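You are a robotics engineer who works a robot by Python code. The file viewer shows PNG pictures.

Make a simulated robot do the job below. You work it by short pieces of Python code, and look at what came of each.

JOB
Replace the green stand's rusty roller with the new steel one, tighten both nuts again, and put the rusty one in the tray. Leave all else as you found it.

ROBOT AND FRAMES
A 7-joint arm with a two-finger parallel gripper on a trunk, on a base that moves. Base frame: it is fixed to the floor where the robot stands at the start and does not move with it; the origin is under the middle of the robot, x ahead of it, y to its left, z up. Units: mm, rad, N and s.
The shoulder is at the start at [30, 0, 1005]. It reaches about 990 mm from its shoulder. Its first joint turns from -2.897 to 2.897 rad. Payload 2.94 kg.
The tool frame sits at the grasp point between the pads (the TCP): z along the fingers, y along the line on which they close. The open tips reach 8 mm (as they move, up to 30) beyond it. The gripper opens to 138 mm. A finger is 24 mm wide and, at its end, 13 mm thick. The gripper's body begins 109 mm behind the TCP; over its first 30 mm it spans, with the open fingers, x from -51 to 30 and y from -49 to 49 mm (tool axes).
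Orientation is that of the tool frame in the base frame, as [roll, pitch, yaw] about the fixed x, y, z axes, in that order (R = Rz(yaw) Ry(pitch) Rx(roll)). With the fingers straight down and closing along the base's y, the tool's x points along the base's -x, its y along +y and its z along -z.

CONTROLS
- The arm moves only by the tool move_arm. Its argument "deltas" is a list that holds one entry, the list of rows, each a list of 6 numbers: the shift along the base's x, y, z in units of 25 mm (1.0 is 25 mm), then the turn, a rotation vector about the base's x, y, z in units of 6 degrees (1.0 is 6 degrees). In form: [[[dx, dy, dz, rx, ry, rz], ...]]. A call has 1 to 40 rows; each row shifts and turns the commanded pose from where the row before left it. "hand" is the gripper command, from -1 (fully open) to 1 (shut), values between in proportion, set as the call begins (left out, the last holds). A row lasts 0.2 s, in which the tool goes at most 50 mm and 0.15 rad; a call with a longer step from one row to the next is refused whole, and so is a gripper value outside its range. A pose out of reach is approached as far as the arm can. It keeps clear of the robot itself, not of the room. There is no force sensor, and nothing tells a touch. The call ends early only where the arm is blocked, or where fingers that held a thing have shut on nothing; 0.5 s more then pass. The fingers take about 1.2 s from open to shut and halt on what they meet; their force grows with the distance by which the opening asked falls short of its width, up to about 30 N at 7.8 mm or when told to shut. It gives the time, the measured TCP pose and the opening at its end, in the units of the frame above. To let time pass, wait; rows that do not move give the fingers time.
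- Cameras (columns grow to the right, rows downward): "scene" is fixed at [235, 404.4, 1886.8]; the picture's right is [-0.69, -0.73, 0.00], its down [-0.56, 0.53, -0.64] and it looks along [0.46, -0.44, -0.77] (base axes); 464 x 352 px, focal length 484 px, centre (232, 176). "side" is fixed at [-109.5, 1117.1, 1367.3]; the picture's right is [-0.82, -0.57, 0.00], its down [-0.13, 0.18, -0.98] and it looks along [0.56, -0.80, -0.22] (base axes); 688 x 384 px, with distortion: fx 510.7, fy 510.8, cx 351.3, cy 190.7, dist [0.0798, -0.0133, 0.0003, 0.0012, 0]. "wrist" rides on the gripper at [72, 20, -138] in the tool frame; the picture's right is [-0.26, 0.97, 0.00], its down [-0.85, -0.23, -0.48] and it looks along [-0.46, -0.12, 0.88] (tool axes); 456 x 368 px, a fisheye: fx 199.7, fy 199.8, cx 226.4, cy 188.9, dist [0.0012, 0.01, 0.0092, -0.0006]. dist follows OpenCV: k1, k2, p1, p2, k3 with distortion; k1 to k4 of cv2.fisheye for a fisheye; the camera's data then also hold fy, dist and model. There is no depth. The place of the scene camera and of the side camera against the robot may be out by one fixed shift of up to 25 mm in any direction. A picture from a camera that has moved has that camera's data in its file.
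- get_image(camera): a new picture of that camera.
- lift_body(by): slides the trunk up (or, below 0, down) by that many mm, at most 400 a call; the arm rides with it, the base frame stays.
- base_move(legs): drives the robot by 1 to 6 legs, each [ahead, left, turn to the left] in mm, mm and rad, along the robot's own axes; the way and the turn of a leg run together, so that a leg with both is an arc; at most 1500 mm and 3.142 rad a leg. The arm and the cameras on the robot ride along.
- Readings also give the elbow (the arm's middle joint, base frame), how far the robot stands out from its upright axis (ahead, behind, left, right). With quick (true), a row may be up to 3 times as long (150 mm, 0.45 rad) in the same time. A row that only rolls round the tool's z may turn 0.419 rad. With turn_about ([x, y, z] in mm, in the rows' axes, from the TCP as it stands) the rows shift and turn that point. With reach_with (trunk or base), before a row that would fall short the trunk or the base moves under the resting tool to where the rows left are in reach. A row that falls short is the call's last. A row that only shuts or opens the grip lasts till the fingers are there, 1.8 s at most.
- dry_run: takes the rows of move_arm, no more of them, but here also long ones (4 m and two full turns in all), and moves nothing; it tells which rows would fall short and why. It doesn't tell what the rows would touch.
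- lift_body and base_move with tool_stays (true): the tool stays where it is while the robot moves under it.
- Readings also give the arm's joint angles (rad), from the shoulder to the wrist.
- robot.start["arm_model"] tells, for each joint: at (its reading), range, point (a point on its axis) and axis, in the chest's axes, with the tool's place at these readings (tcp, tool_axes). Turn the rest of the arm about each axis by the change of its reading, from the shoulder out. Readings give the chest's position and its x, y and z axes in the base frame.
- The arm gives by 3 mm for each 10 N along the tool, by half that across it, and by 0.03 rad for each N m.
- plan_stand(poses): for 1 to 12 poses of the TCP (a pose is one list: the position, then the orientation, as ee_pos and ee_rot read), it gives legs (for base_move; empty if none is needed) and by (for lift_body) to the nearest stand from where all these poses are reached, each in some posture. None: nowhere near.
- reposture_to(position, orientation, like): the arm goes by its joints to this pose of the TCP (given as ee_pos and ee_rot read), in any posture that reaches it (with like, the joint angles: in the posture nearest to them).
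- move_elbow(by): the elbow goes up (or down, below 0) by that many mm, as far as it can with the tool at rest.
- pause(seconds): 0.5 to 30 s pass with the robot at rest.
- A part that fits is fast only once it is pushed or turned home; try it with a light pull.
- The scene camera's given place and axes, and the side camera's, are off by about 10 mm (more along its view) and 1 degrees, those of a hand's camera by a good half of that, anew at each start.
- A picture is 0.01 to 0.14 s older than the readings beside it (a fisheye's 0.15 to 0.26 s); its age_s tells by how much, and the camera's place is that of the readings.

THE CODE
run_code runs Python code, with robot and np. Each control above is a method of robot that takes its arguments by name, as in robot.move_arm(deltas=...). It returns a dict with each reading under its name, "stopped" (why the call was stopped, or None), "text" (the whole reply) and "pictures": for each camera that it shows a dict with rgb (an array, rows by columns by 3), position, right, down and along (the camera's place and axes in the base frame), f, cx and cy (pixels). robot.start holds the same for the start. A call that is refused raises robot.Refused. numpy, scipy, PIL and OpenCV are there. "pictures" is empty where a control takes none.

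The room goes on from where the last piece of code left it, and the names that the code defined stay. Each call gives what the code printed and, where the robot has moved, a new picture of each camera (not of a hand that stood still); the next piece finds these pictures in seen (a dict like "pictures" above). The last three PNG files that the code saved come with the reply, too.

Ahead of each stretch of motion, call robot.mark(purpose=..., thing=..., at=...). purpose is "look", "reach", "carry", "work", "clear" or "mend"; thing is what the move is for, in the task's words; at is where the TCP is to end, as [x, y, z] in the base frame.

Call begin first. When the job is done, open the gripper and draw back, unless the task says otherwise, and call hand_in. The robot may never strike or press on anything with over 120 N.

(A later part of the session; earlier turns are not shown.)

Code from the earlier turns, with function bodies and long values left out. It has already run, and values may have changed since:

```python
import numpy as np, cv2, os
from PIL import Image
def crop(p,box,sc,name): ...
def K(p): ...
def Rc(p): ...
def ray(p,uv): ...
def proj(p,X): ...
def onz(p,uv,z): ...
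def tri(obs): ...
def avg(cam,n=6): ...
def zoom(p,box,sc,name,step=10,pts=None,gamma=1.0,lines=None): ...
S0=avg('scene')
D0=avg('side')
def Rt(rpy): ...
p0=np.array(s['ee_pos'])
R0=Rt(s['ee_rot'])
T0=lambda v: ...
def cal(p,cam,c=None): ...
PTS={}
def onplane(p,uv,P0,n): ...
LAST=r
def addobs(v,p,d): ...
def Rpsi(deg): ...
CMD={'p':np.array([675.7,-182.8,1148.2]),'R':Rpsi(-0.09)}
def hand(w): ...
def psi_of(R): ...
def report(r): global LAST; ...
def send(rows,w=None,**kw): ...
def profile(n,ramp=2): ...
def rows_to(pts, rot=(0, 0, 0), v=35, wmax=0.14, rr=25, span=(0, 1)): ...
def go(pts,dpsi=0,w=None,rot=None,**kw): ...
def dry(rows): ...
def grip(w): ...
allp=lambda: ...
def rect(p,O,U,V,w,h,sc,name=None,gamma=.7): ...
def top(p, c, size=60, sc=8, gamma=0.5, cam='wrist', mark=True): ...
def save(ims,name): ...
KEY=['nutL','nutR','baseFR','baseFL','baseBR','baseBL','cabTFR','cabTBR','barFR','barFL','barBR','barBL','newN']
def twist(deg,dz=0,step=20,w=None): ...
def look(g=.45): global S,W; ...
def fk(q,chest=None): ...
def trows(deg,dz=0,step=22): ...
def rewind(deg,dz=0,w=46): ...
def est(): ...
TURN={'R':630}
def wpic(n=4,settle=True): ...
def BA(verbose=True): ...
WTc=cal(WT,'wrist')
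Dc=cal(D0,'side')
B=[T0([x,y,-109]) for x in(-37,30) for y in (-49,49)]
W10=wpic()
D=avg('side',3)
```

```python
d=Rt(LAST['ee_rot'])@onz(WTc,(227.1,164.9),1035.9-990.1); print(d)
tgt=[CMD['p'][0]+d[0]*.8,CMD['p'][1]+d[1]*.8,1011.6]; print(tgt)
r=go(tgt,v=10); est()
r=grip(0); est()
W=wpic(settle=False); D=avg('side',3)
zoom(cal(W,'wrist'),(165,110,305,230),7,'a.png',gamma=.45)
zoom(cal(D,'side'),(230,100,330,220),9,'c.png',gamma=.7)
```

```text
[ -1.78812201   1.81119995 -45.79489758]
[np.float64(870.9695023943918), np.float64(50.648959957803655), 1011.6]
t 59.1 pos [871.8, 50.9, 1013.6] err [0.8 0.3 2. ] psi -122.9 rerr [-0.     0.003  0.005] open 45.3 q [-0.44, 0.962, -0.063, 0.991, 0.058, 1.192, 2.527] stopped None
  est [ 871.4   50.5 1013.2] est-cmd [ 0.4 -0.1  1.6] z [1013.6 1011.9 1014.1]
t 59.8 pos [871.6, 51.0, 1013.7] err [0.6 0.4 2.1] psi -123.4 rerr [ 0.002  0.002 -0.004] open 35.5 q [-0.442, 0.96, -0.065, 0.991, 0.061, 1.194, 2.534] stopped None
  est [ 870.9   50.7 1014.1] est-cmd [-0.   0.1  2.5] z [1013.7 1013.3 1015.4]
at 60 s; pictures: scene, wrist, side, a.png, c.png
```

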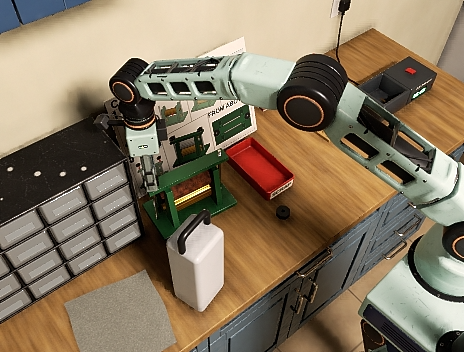

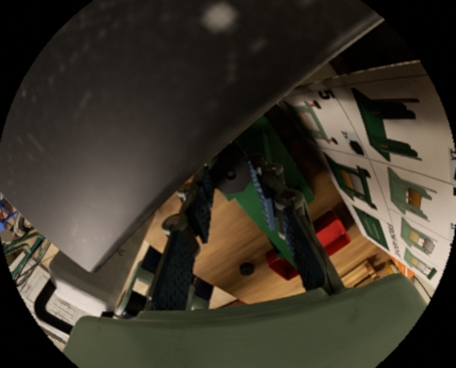

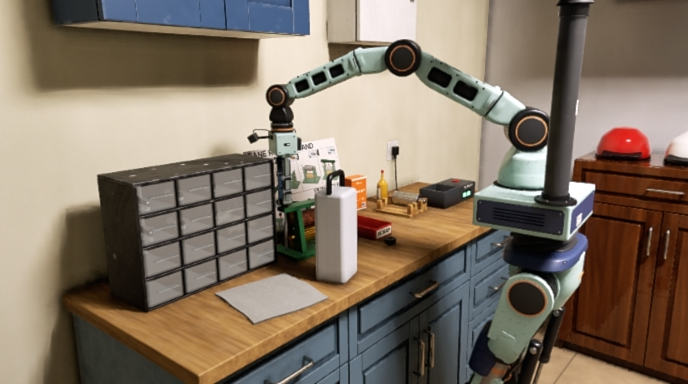

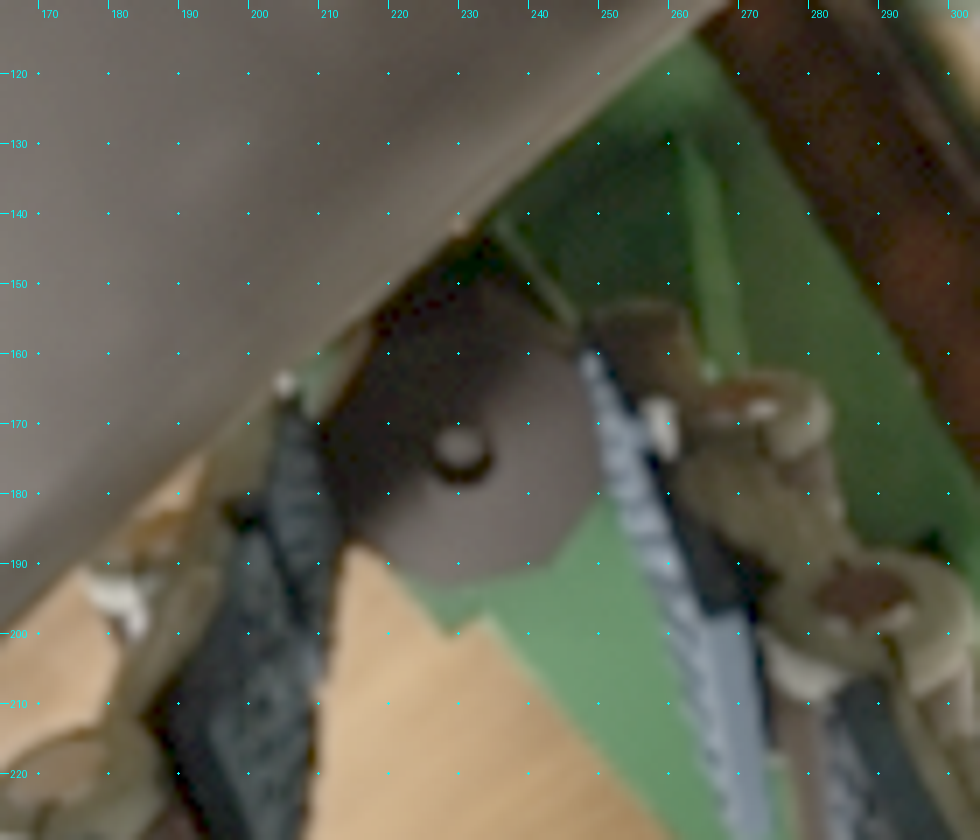

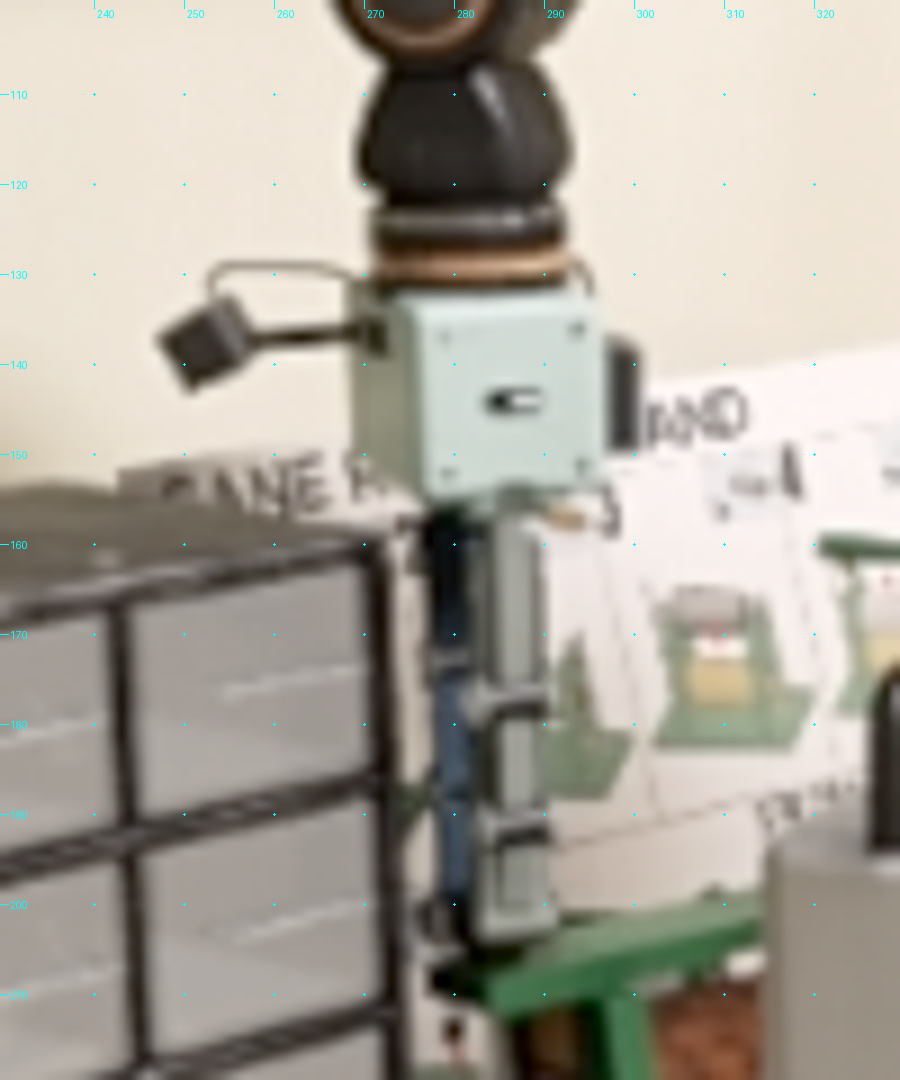

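```python
robot.mark(purpose='work',thing='left nut of the green stand',at=[871,50.6,1014])
dry(trows(315,1.1))
r=twist(315,dz=1.3,step=20); est(); TURN['L']=315
def sdiff(name='b.png'):
    S=avg('scene',3); a=S['rgb'].astype(float); b=S0['rgb'].astype(float)
    im=np.hstack([a,np.clip(128+2*(a-b),0,255)]).astype(np.uint8); Image.fromarray(im).resize((1856,704),Image.BICUBIC).save(name); return S
S=sdiff()
zoom(wpic(settle=False),(165,110,305,230),6,'a.png',gamma=.45)
```

```text
every row is in reach
t 63.6 pos [872.0, 50.9, 1014.9] err [1.  0.3 2. ] psi -168.2 rerr [ 0.001 -0.001  0.   ] open 35.5 q [-0.031, 1.115, 0.897, 0.995, -0.803, 1.337, -2.581] stopped None
  est [ 871.2   50.3 1014.3] est-cmd [ 0.3 -0.4  1.4] z [1014.9 1014.  1013.8]
at 64 s; pictures: scene, wrist, side, b.png, a.png
```

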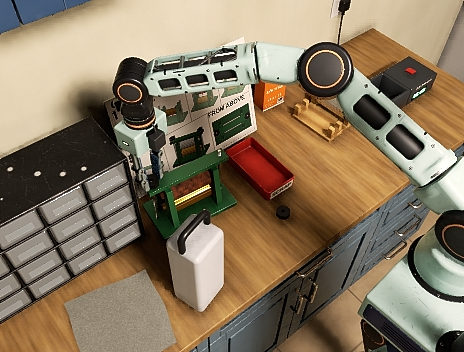

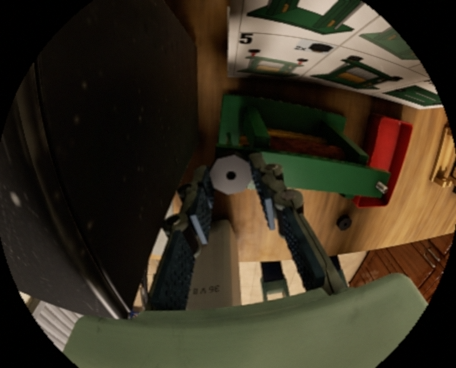

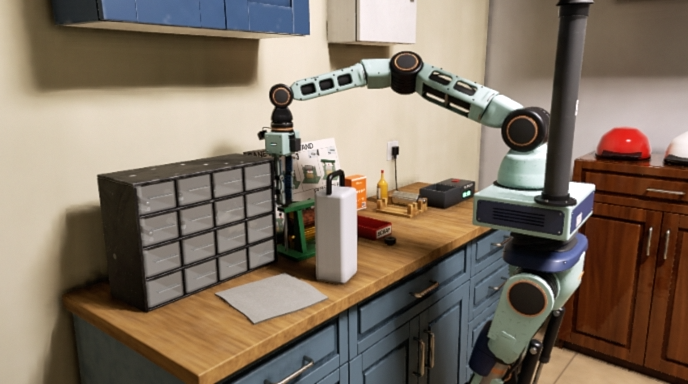

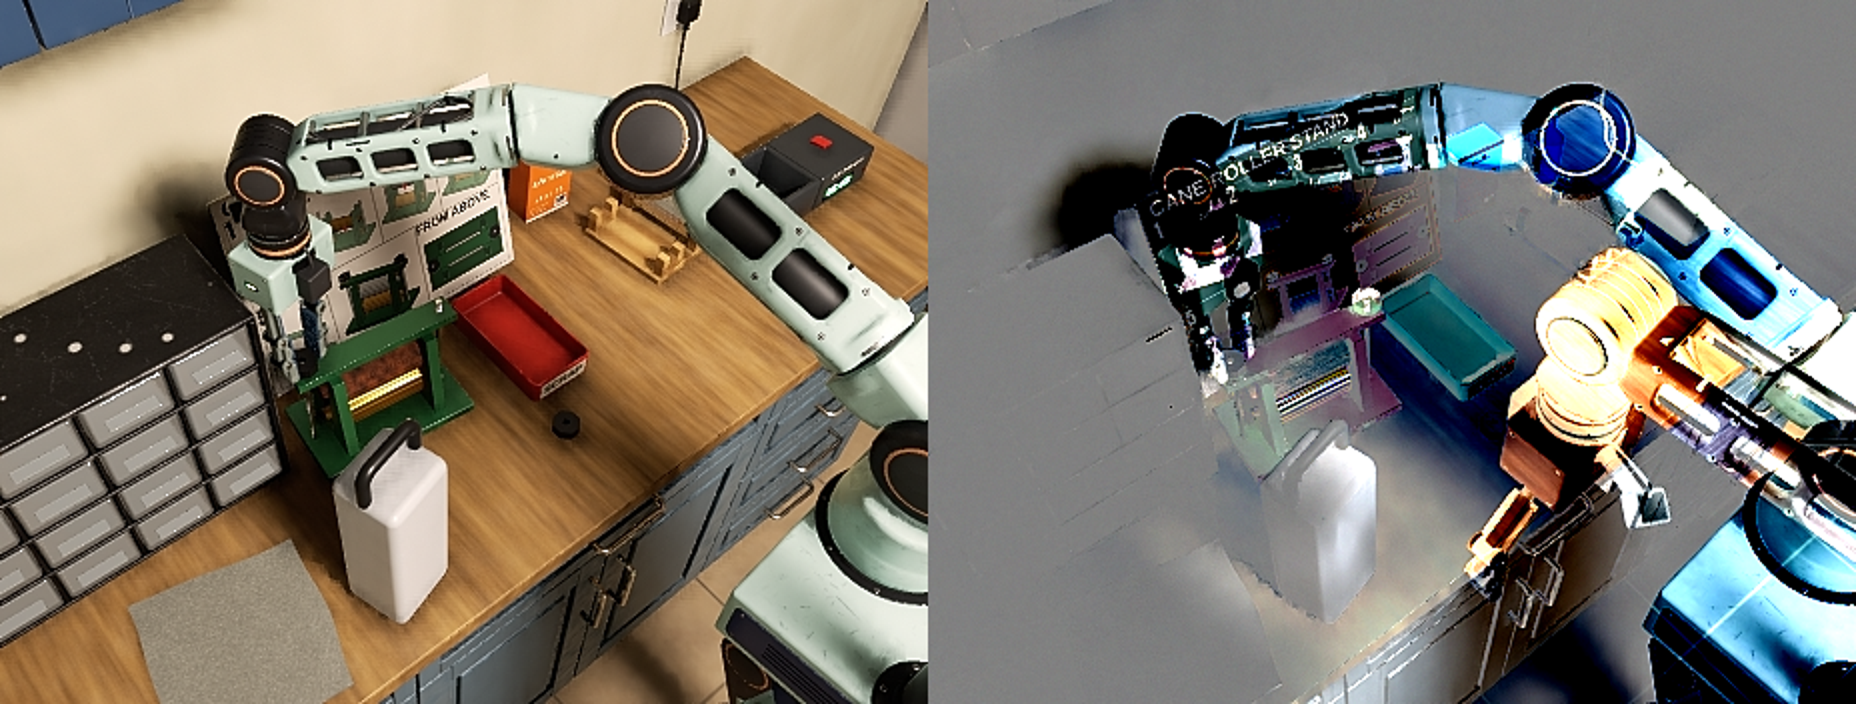

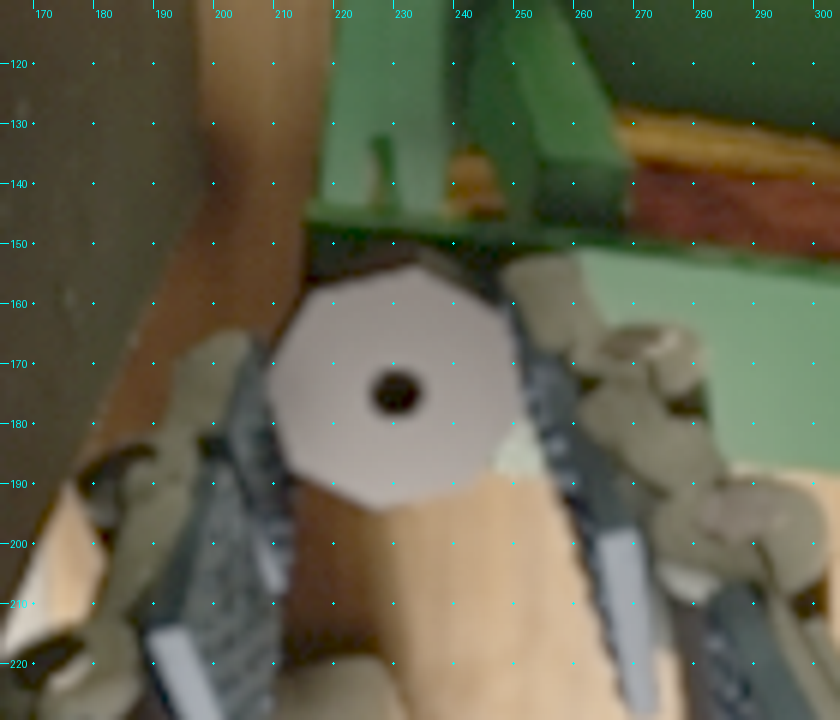

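```python
for i in range(3):
    r=rewind(-315,dz=-1.1,w=44)
    if r['stopped']: break
    r=grip(0); z0=est()[2]
    if r['stopped'] or not 33<r['opening']<38: break
    r=twist(315,dz=4.8 if i==2 else 1.3,step=22); z1=est()[2]; TURN['L']+=315
    print('rise',z1-z0,TURN)
    if r['stopped']: break
W11=wpic()
zoom(cal(W11,'wrist'),(180,80,420,250),6,'a.png',gamma=.45,pts=[PTS[k] for k in KEY]+[[837.5,-135,z] for z in (968,978,988)])
S=sdiff()
```

```text
t 67.7 pos [870.5, 51.1, 1013.7] err [-0.5  0.5  1.9] psi -123.4 rerr [ 0.001 -0.    -0.004] open 44.3 q [-0.454, 0.96, -0.086, 0.995, 0.077, 1.19, 2.529] stopped None
t 68.4 pos [871.0, 50.9, 1013.6] err [0.  0.3 1.8] psi -123.0 rerr [-0.001 -0.001  0.004] open 35.4 q [-0.454, 0.958, -0.086, 0.997, 0.073, 1.187, 2.525] stopped None
  est [ 871.5   50.6 1013.7] est-cmd [ 0.5 -0.   1.9] z [1013.6 1013.3 1014.2]
t 72.0 pos [871.9, 50.8, 1013.6] err [0.9 0.2 0.5] psi -168.1 rerr [-0.001 -0.001  0.002] open 35.4 q [-0.035, 1.117, 0.899, 0.993, -0.812, 1.34, -2.576] stopped None
  est [ 871.7   50.9 1013.8] est-cmd [0.8 0.3 0.7] z [1013.6 1013.4 1014.4]
rise 0.13355281199858382 {'R': 1260, 'L': 630}
t 76.1 pos [870.7, 49.9, 1012.8] err [-0.3 -0.7  0.8] psi -123.3 rerr [ 0.005 -0.001 -0.002] open 44.3 q [-0.438, 0.955, -0.056, 1.004, 0.054, 1.183, 2.538] stopped None
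t 76.8 pos [872.8, 49.5, 1013.4] err [ 1.8 -1.1  1.4] psi -123.4 rerr [ 0.     0.002 -0.003] open 35.2 q [-0.44, 0.96, -0.058, 0.993, 0.051, 1.192, 2.541] stopped None
  est [ 871.5   50.2 1013.4] est-cmd [ 0.6 -0.5  1.4] z [1013.4 1012.2 1014.7]
t 80.4 pos [871.8, 51.0, 1015.8] err [0.8 0.4 2.5] psi -168.1 rerr [0.    0.001 0.001] open 35.2 q [-0.023, 1.127, 0.93, 0.993, -0.836, 1.349, -2.567] stopped None
  est [ 871.5   50.1 1015. ] est-cmd [ 0.5 -0.5  1.7] z [1015.8 1014.5 1014.7]
rise 1.5687788463310426 {'R': 1260, 'L': 945}
t 84.5 pos [871.3, 51.8, 1013.5] err [0.3 1.2 1.3] psi -123.4 rerr [-0.002 -0.004 -0.003] open 44.5 q [-0.456, 0.956, -0.084, 1.0, 0.073, 1.183, 2.532] stopped None
t 85.2 pos [871.5, 49.6, 1013.2] err [ 0.5 -1.   1. ] psi -123.0 rerr [-0.003 -0.006  0.003] open 35.1 q [-0.456, 0.956, -0.084, 1.0, 0.07, 1.183, 2.525] stopped None
  est [ 871.6   50.7 1013.4] est-cmd [0.6 0.1 1.2] z [1013.2 1013.5 1013.5]
t 88.8 pos [872.5, 50.5, 1018.6] err [ 1.5 -0.1  1.6] psi -168.0 rerr [-0.001 -0.002  0.003] open 35.1 q [-0.021, 1.124, 0.934, 0.997, -0.84, 1.353, -2.567] stopped None
  est [ 871.3   50.7 1018.3] est-cmd [0.3 0.1 1.3] z [1018.6 1017.8 1018.6]
rise 4.929871291050631 {'R': 1260, 'L': 1260}
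t 89.3 pos [872.5, 50.6, 1018.5] err [ 1.5 -0.   1.5] psi -168.2 rerr [-0.001 -0.001  0.   ] open 35.1 q [-0.023, 1.126, 0.934, 0.993, -0.84, 1.354, -2.566] stopped None
at 89 s; pictures: scene, wrist, side, a.png, b.png
```

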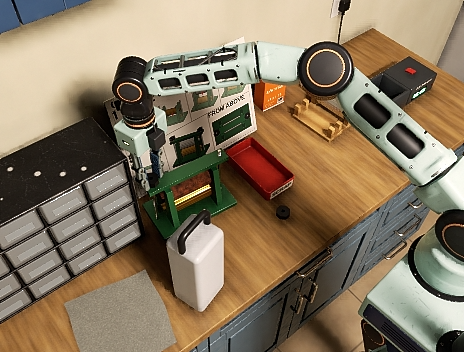

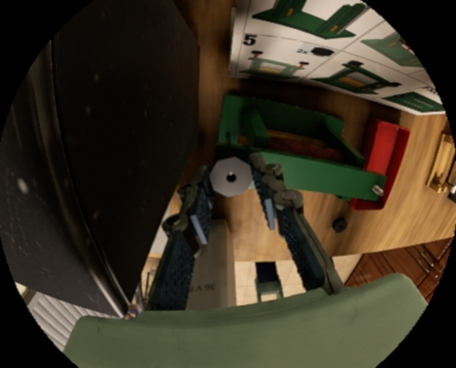

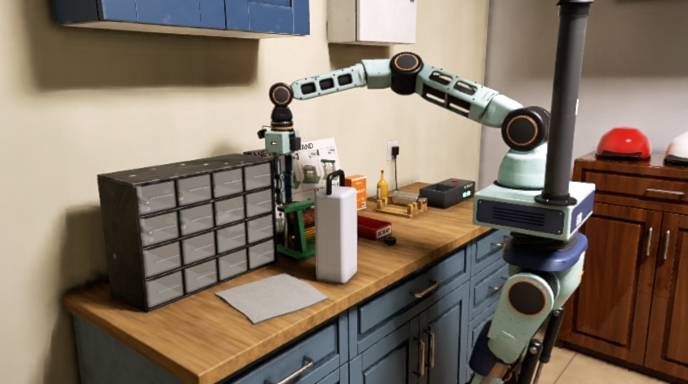

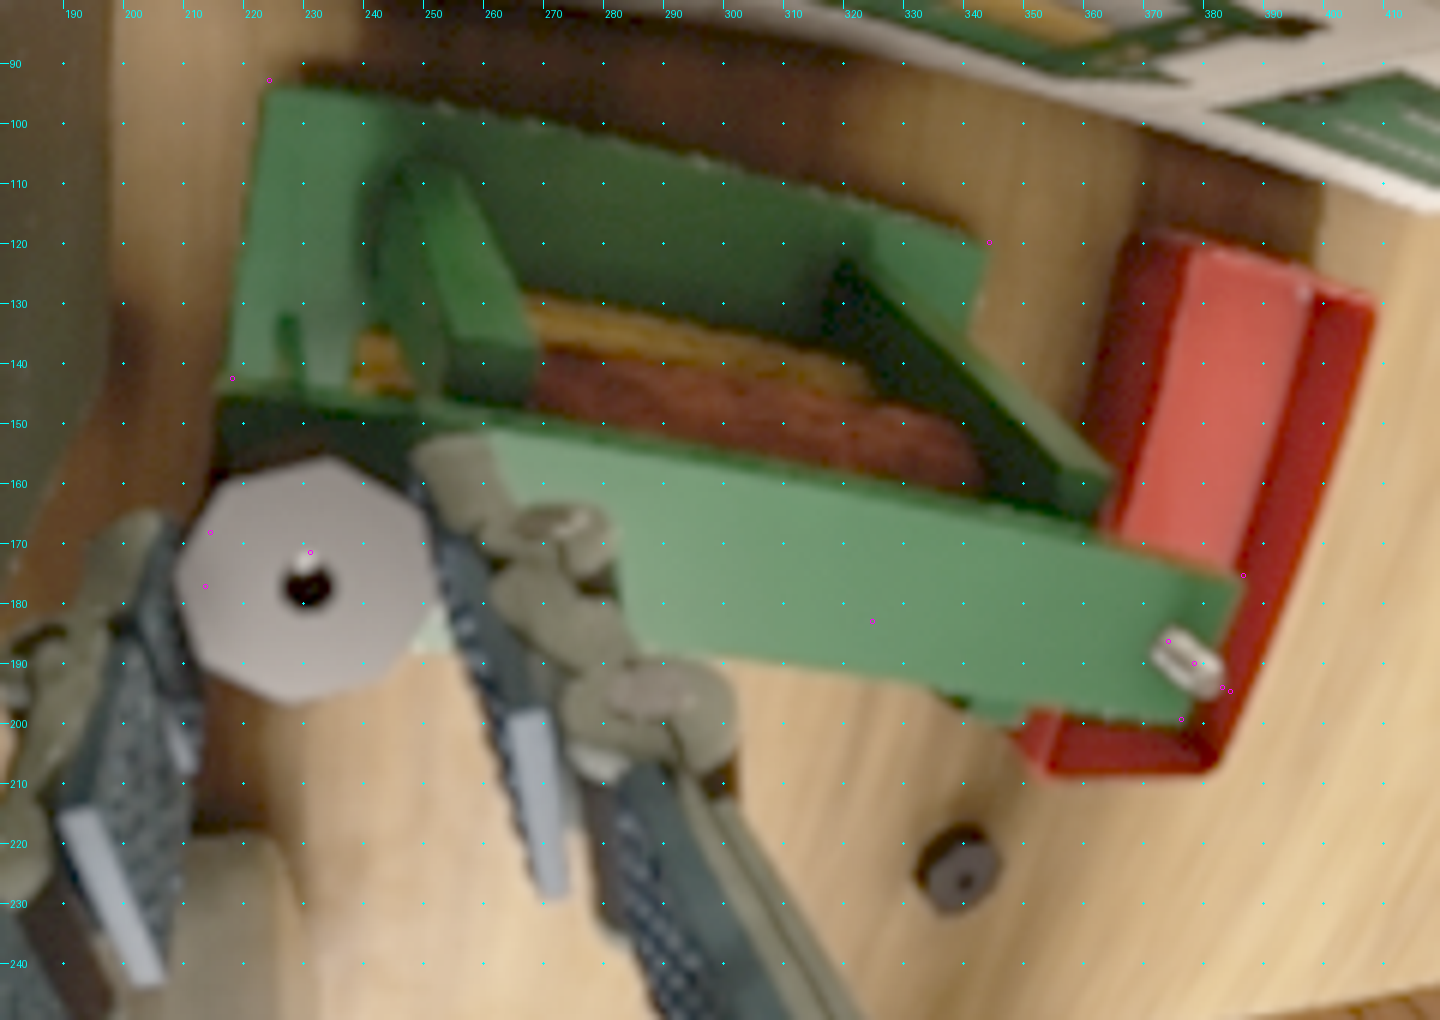

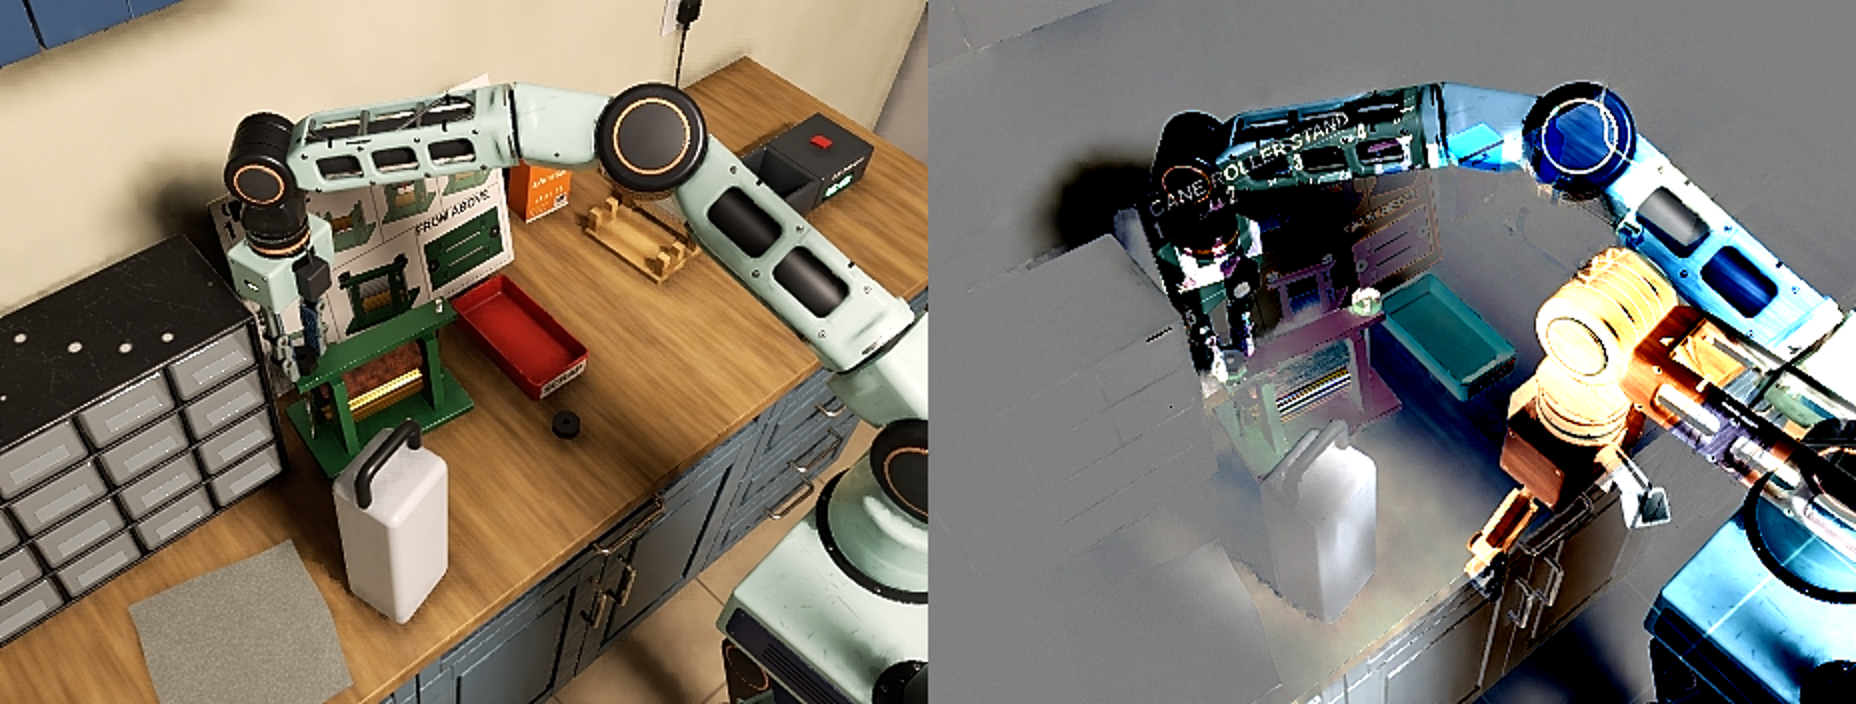

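```python
robot.mark(purpose='carry',thing='left nut of the green stand',at=[672,-115,860])
x,y=CMD['p'][:2]
rows=rows_to([[x,y,1055],[770,-65,1040],[672,-115,940],[672,-115,866]],(0,0,-60),rr=15,span=(.1,.9),v=32)
rows=np.r_[rows,[[0,0,-5,0,0,0],[0,0,-2.7,0,0,0]]]
r=send(rows); est()
zoom(wpic(settle=False),(165,110,305,230),6,'a.png',gamma=.45)
```

```text
t 93.0 pos [671.9, -115.6, 860.7] err [-0.1 -0.6  2.4] psi 131.9 rerr [0.003 0.002 0.001] open 35.1 q [0.223, 0.815, 0.534, 2.084, -0.904, 0.489, -1.297] stopped None
  est [ 672.1 -114.7  860.3] est-cmd [0.1 0.3 2. ] z [860.7 860.  860.2]
at 93 s; pictures: scene, wrist, side, a.png
```

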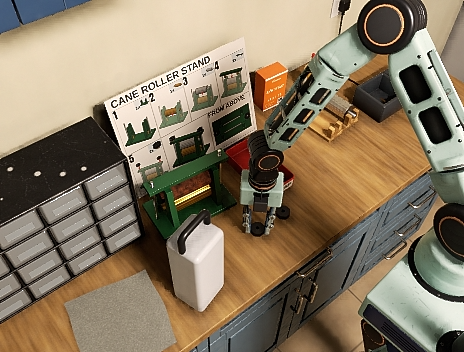

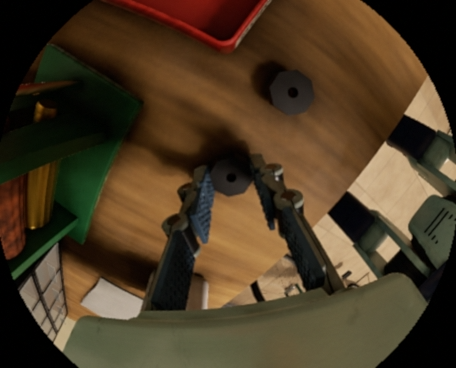

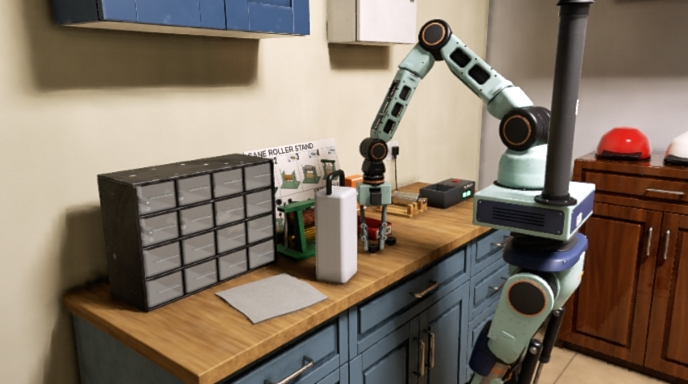

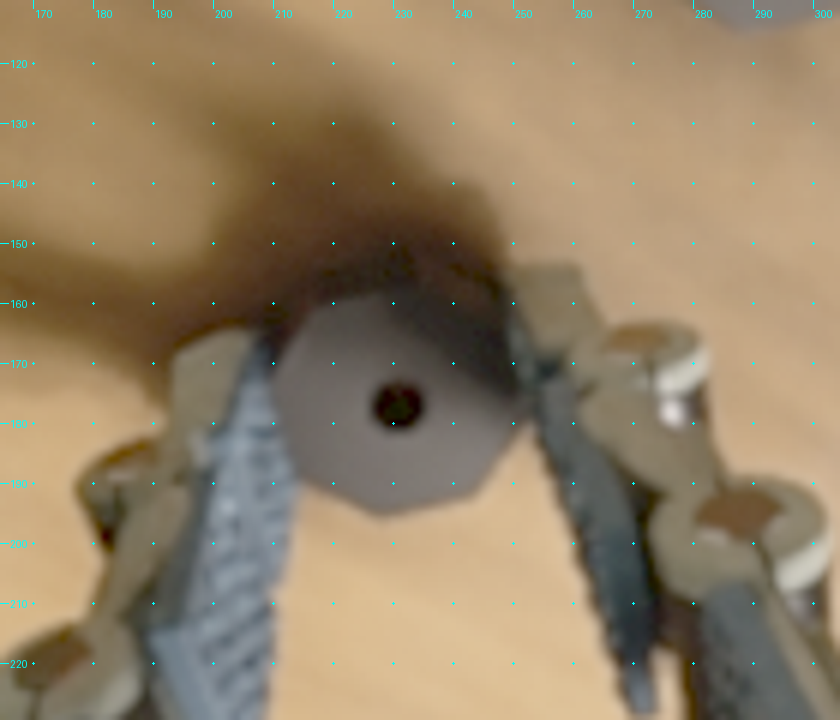

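```python
NUTL=dict(p=np.array([672,-115,859.7]),psi=psi_of(CMD['R']))
robot.mark(purpose='clear',thing='left nut of the green stand',at=[672,-115,900])
r=grip(58)
W12=wpic(settle=False)
SR=np.array([837.3,-135.0]);SL=np.array([871.3,50.5]);SC=(SR+SL)/2;TH=-np.degrees(np.arctan2(*(SL-SR)));print(SC,TH,np.linalg.norm(SL-SR))
robot.mark(purpose='reach',thing='top bar of the green stand',at=[SC[0],SC[1],983])
r=go([[672,-115,935],[760,-82,1030],[SC[0],SC[1],1035],[SC[0],SC[1],1015]],dpsi=90+TH-psi_of(CMD['R']),span=(.1,.95),v=35)
W13=wpic(); est()
zoom(cal(W13,'wrist'),(130,10,330,320),4,'a.png',gamma=.55,pts=[[*SR,968],[*SR,986],[*SL,968],[*SL,986]])
save([top(W13,[*SC,968],(260,140),5)],'b.png')
zoom(cal(W12,'wrist'),(0,20,330,280),4,'c.png',gamma=.45)
```

```text
t 93.7 pos [671.9, -115.6, 860.6] err [-0.1 -0.6  2.3] psi 131.9 rerr [0.003 0.002 0.001] open 58.6 q [0.222, 0.815, 0.534, 2.086, -0.904, 0.489, -1.295] stopped None
[854.3  -42.25] -10.386367560798323 188.59016411255388
t 96.6 pos [855.1, -43.0, 1015.4] err [ 0.8 -0.8  0.4] psi 79.6 rerr [-0.002  0.007 -0.001] open 58.6 q [0.03, 0.874, 0.546, 1.276, -0.459, 1.121, -0.834] stopped None
t 97.1 pos [855.0, -43.3, 1015.9] err [ 0.7 -1.   0.9] psi 79.6 rerr [-0.002  0.005 -0.001] open 58.6 q [0.031, 0.873, 0.546, 1.279, -0.461, 1.119, -0.834] stopped None
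  est [ 853.5  -42.8 1015.6] est-cmd [-0.8 -0.5  0.6] z [1015.9 1014.9 1016.1]
at 97 s; pictures: scene, wrist, side, a.png, b.png, c.png
```

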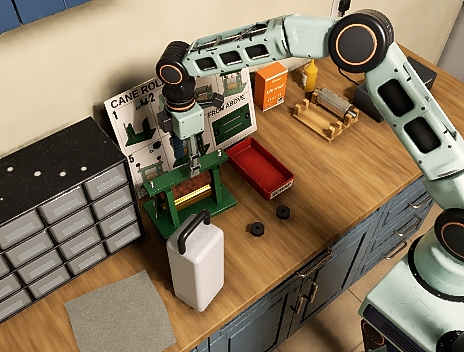

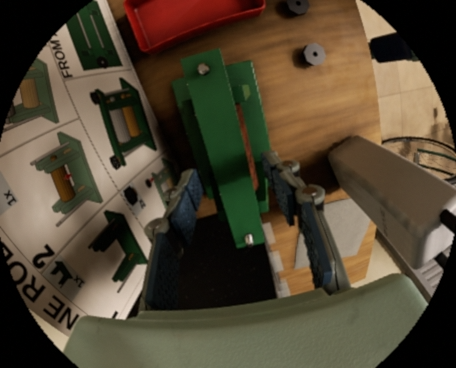

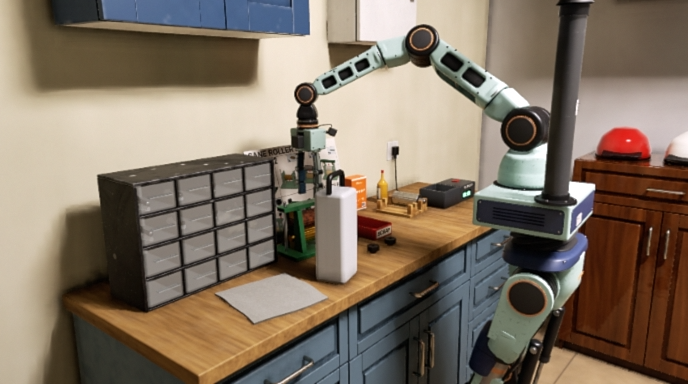

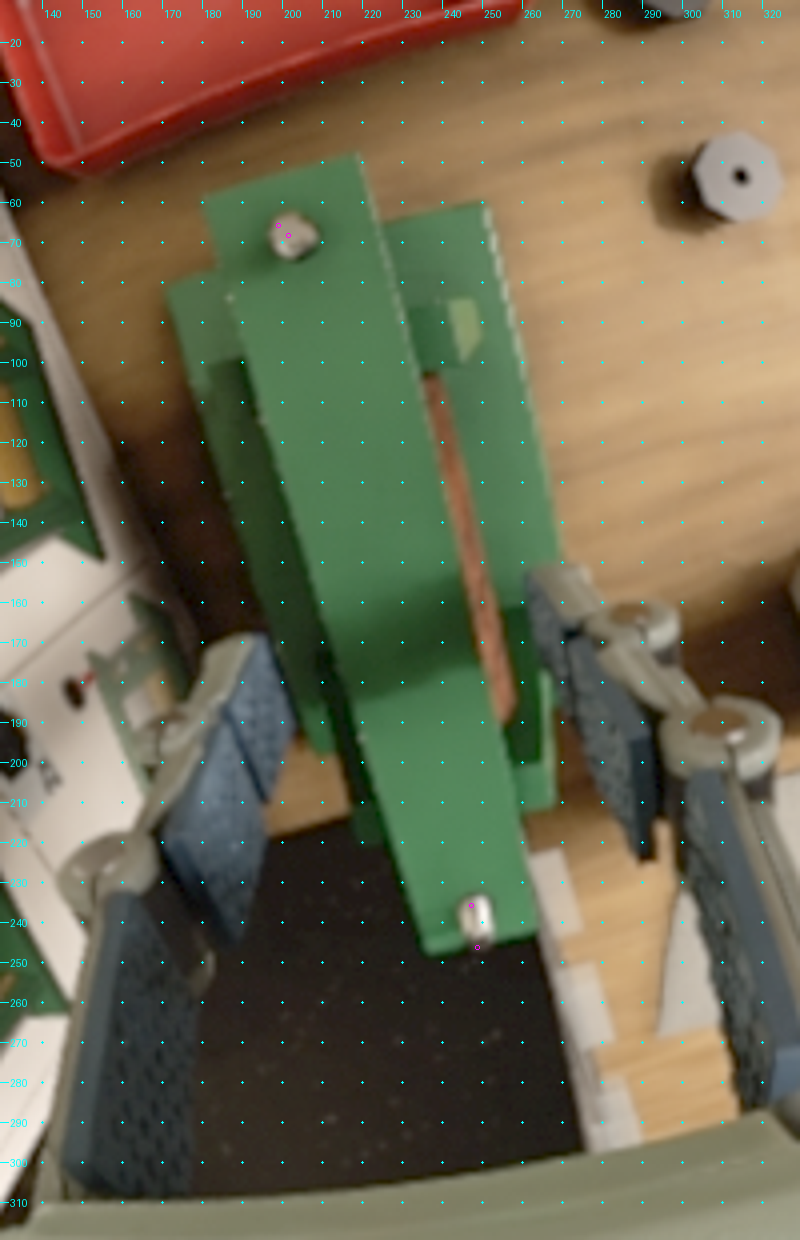

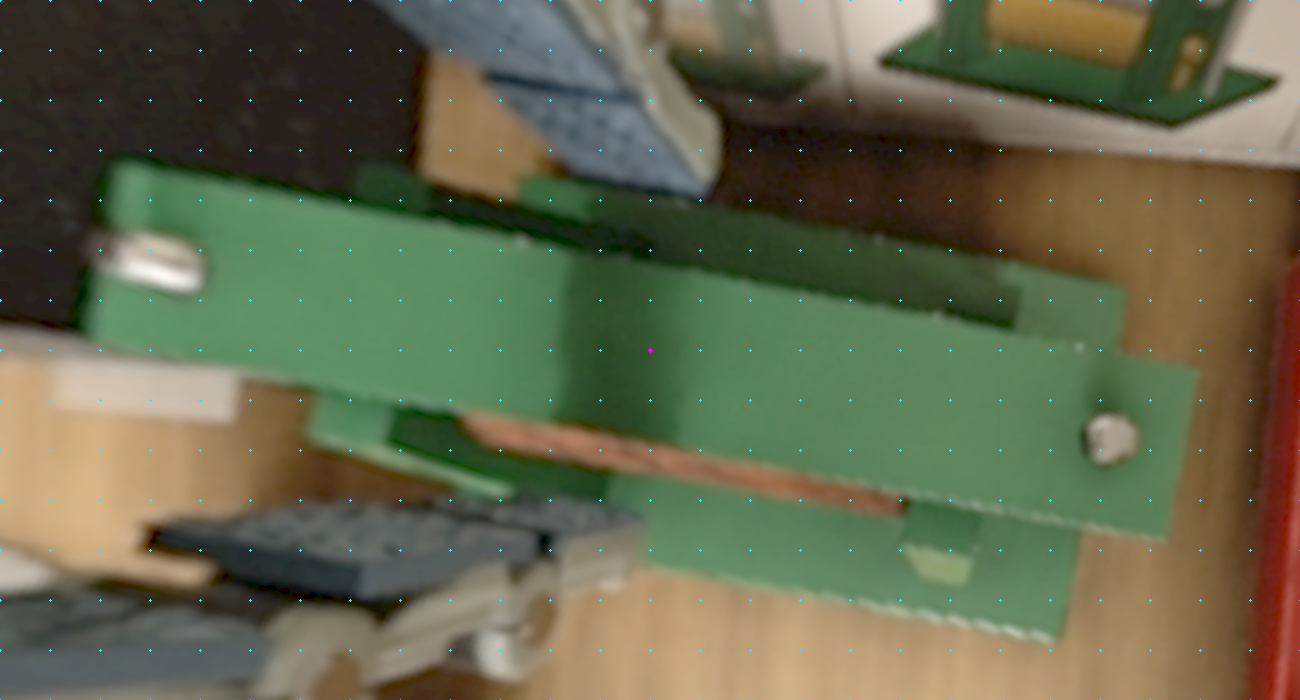

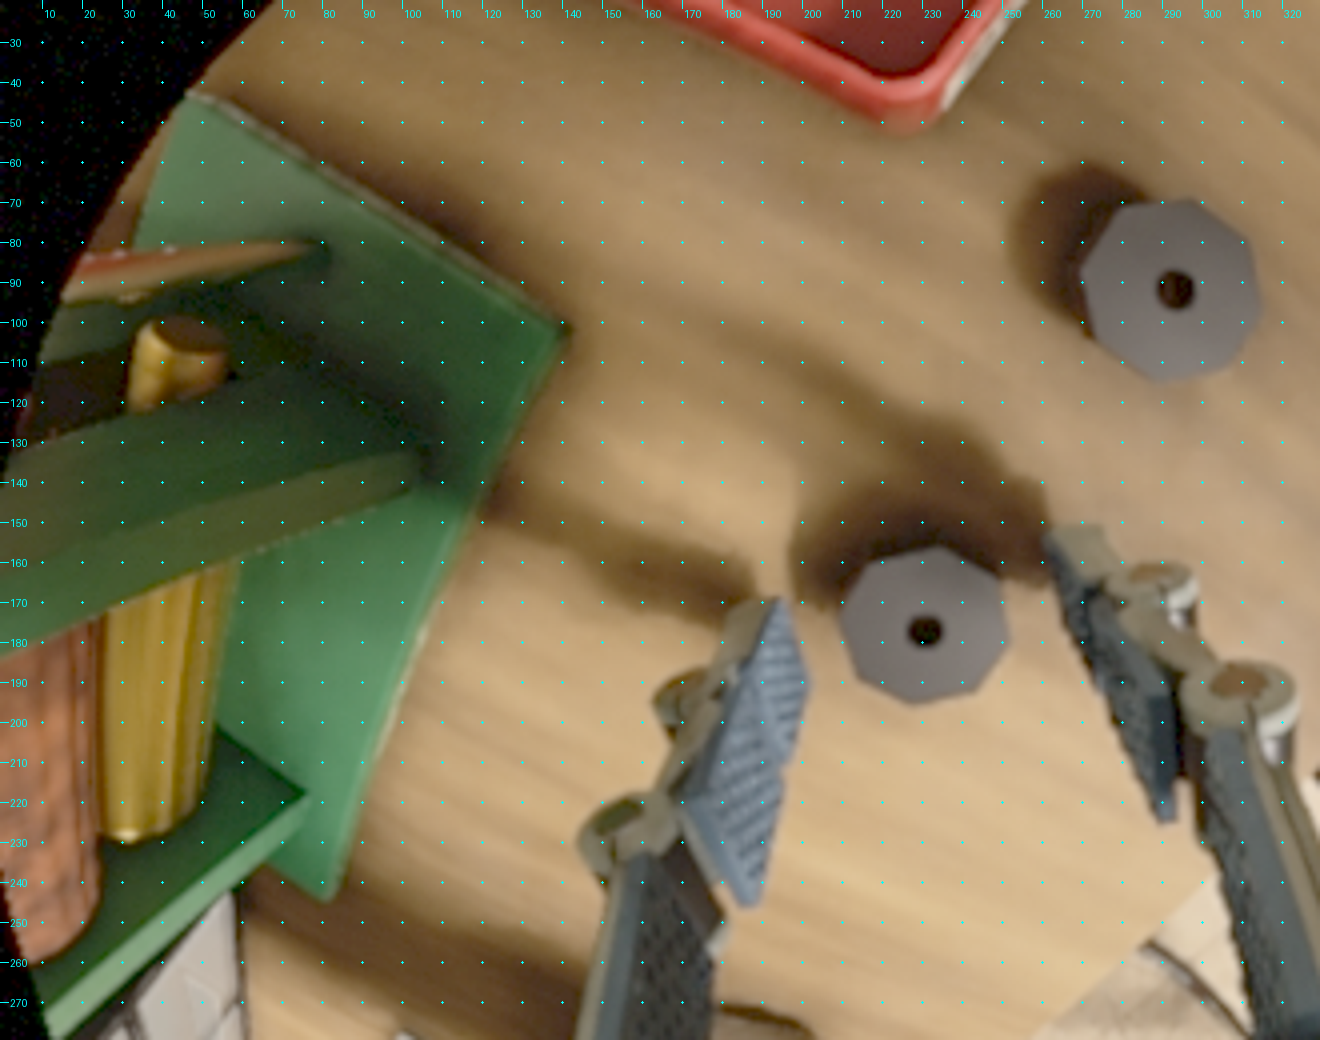

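```python
c=np.array([onz(WTc,uv,1015.6-970) for uv in [(180,58.5),(219.3,47.3),(235.3,248.3),(264,243)]]);print(c.round(1),c.mean(0),np.degrees(np.arctan2(*(c[:2].mean(0)-c[2:].mean(0))[[1,0]])))
print('nutR on bench',CMD['p']*0+onz(cal(W12,'wrist'),(293.3,91.7),840.3),onz(cal(W12,'wrist'),(230.7,177.2),840.3))
r=go([SC[0],SC[1]+.8,982.5],dpsi=-.2,v=14); est()
Wb0=wpic()
r=grip(0); est()
Wb1=wpic(settle=False)
BAR=dict(p=CMD['p'].copy(),R=CMD['R'].copy(),q=LAST['joint angles'])
zoom(Wb0,(140,10,320,300),4,'a.png',gamma=.55)
zoom(Wb1,(140,10,320,300),4,'b.png',gamma=.55)
Sb1=avg('scene');Db1=avg('side')
zoom(Sb1,(130,120,250,250),7,'c.png',gamma=.6)
```

```text
[[ 107.6  -16.4   45.6]
 [ 107.4   18.2   45.6]
 [-109.5  -19.7   45.6]
 [-110.5   16.8   45.6]] [-1.2408757  -0.27956289 45.6       ] 0.6149599318851
nutR on bench [ 663.3597929  -199.75332314  840.3       ] [ 671.8848395  -113.64350443  840.3       ]
t 98.2 pos [855.0, -40.9, 983.5] err [0.7 0.6 1. ] psi 79.6 rerr [-0.002  0.005  0.003] open 58.6 q [0.019, 0.916, 0.527, 1.292, -0.476, 1.061, -0.82] stopped None
  est [854.3 -40.2 983.6] est-cmd [-0.   1.3  1.1] z [983.5 983.6 983.7]
t 98.7 pos [854.9, -41.0, 983.6] err [0.6 0.5 1.1] psi 79.6 rerr [-0.002  0.005  0.003] open 58.6 q [0.019, 0.916, 0.527, 1.292, -0.476, 1.061, -0.82] stopped None
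t 99.4 pos [855.4, -42.7, 984.4] err [ 1.1 -1.2  1.9] psi 79.4 rerr [-0.002  0.005  0.001] open 36.0 q [0.031, 0.923, 0.55, 1.288, -0.496, 1.07, -0.81] stopped None
  est [855.  -41.4 984.1] est-cmd [0.7 0.  1.6] z [984.4 983.5 984.5]
at 99 s; pictures: scene, wrist, side, a.png, b.png, c.png
```

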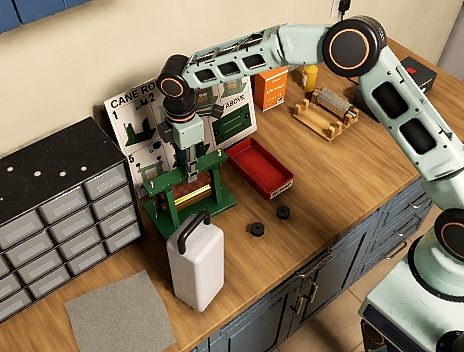

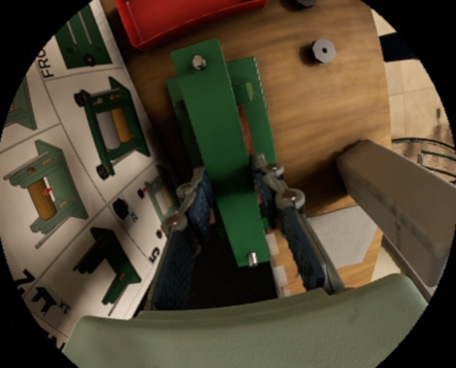

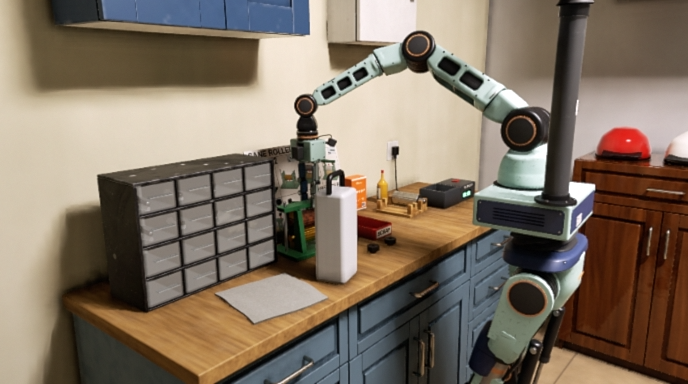

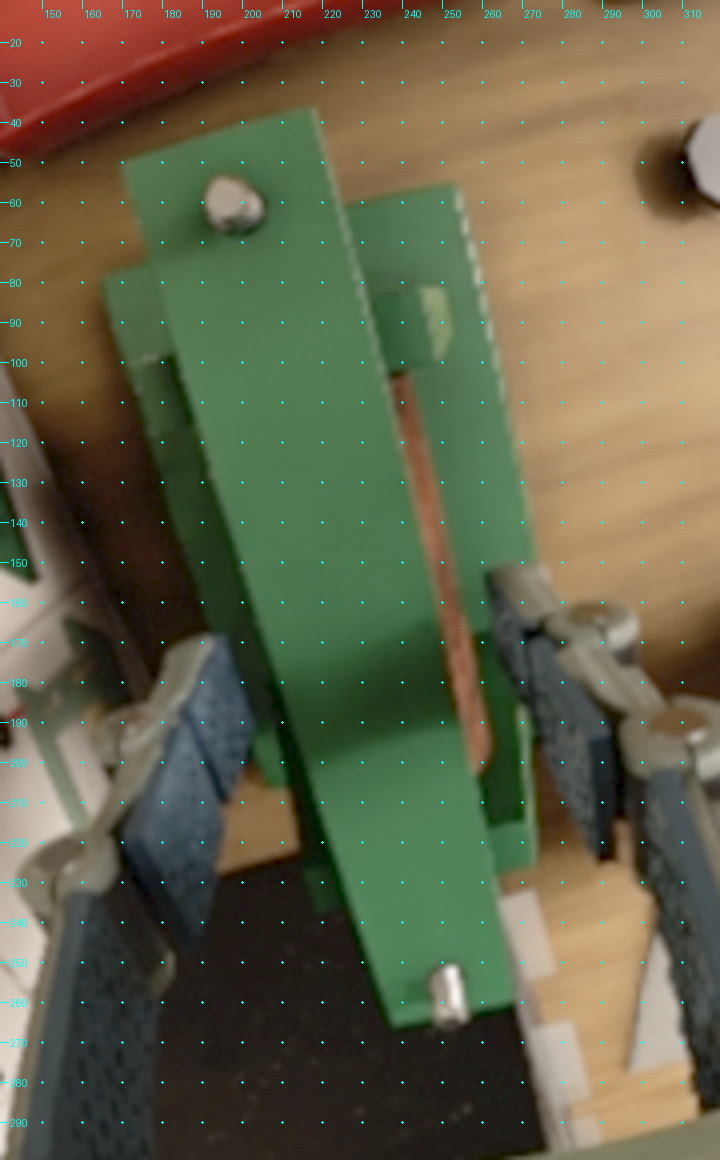

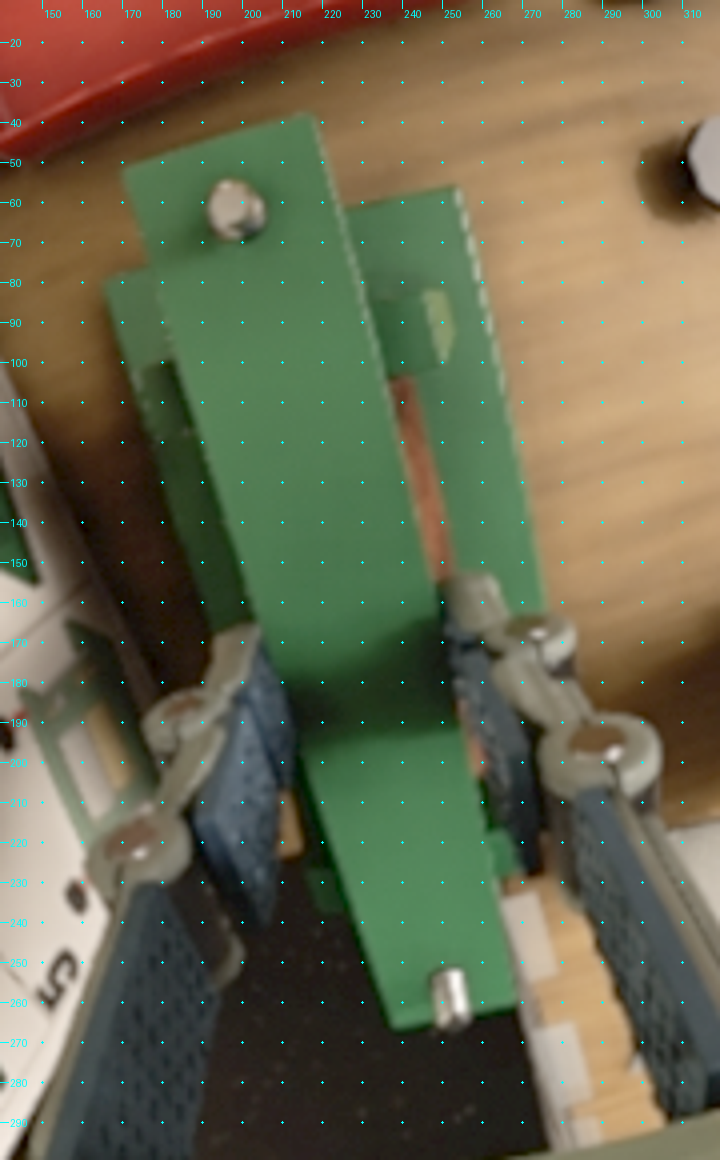

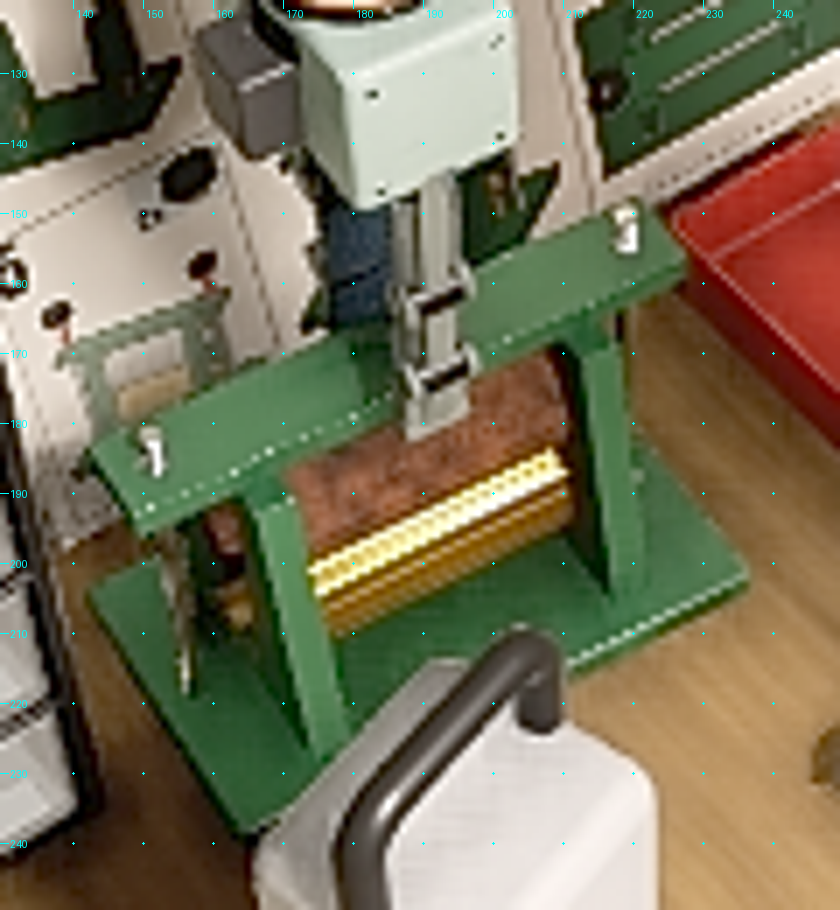

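```python
robot.mark(purpose='carry',thing='top bar of the green stand',at=[640,-400,870])
r=go(CMD['p']+[0,0,72],v=14); est()
Wb2=wpic(); S=avg('scene');D=avg('side')
zoom(Wb2,(140,10,320,300),4,'a.png',gamma=.55)
U=(SL-SR)/np.linalg.norm(SL-SR); N=np.array([U[1],-U[0]])
st=lambda a,n,z:np.r_[SC+a*U+n*N,z]
pts=[st(a,0,z) for a in (-63,63) for z in (1042,1032,1022,1012,1002)]
zoom(cal(S,'scene'),(130,110,250,240),8,'b.png',gamma=.6,pts=pts)
zoom(cal(D,'side'),(268,160,338,250),12,'c.png',gamma=.6,pts=pts)
```

```text
t 101.6 pos [854.9, -41.2, 1055.8] err [0.6 0.2 1.3] psi 79.6 rerr [-0.002  0.007  0.003] open 36.0 q [0.038, 0.831, 0.578, 1.239, -0.449, 1.203, -0.84] stopped None
  est [ 854.5  -39.9 1056. ] est-cmd [0.2 1.6 1.5] z [1055.8 1055.8 1056.5]
t 102.1 pos [854.3, -40.4, 1056.2] err [0.  1.1 1.7] psi 79.6 rerr [-0.002  0.007  0.003] open 36.0 q [0.04, 0.829, 0.578, 1.243, -0.447, 1.201, -0.84] stopped None
at 102 s; pictures: scene, wrist, side, a.png, b.png, c.png
```

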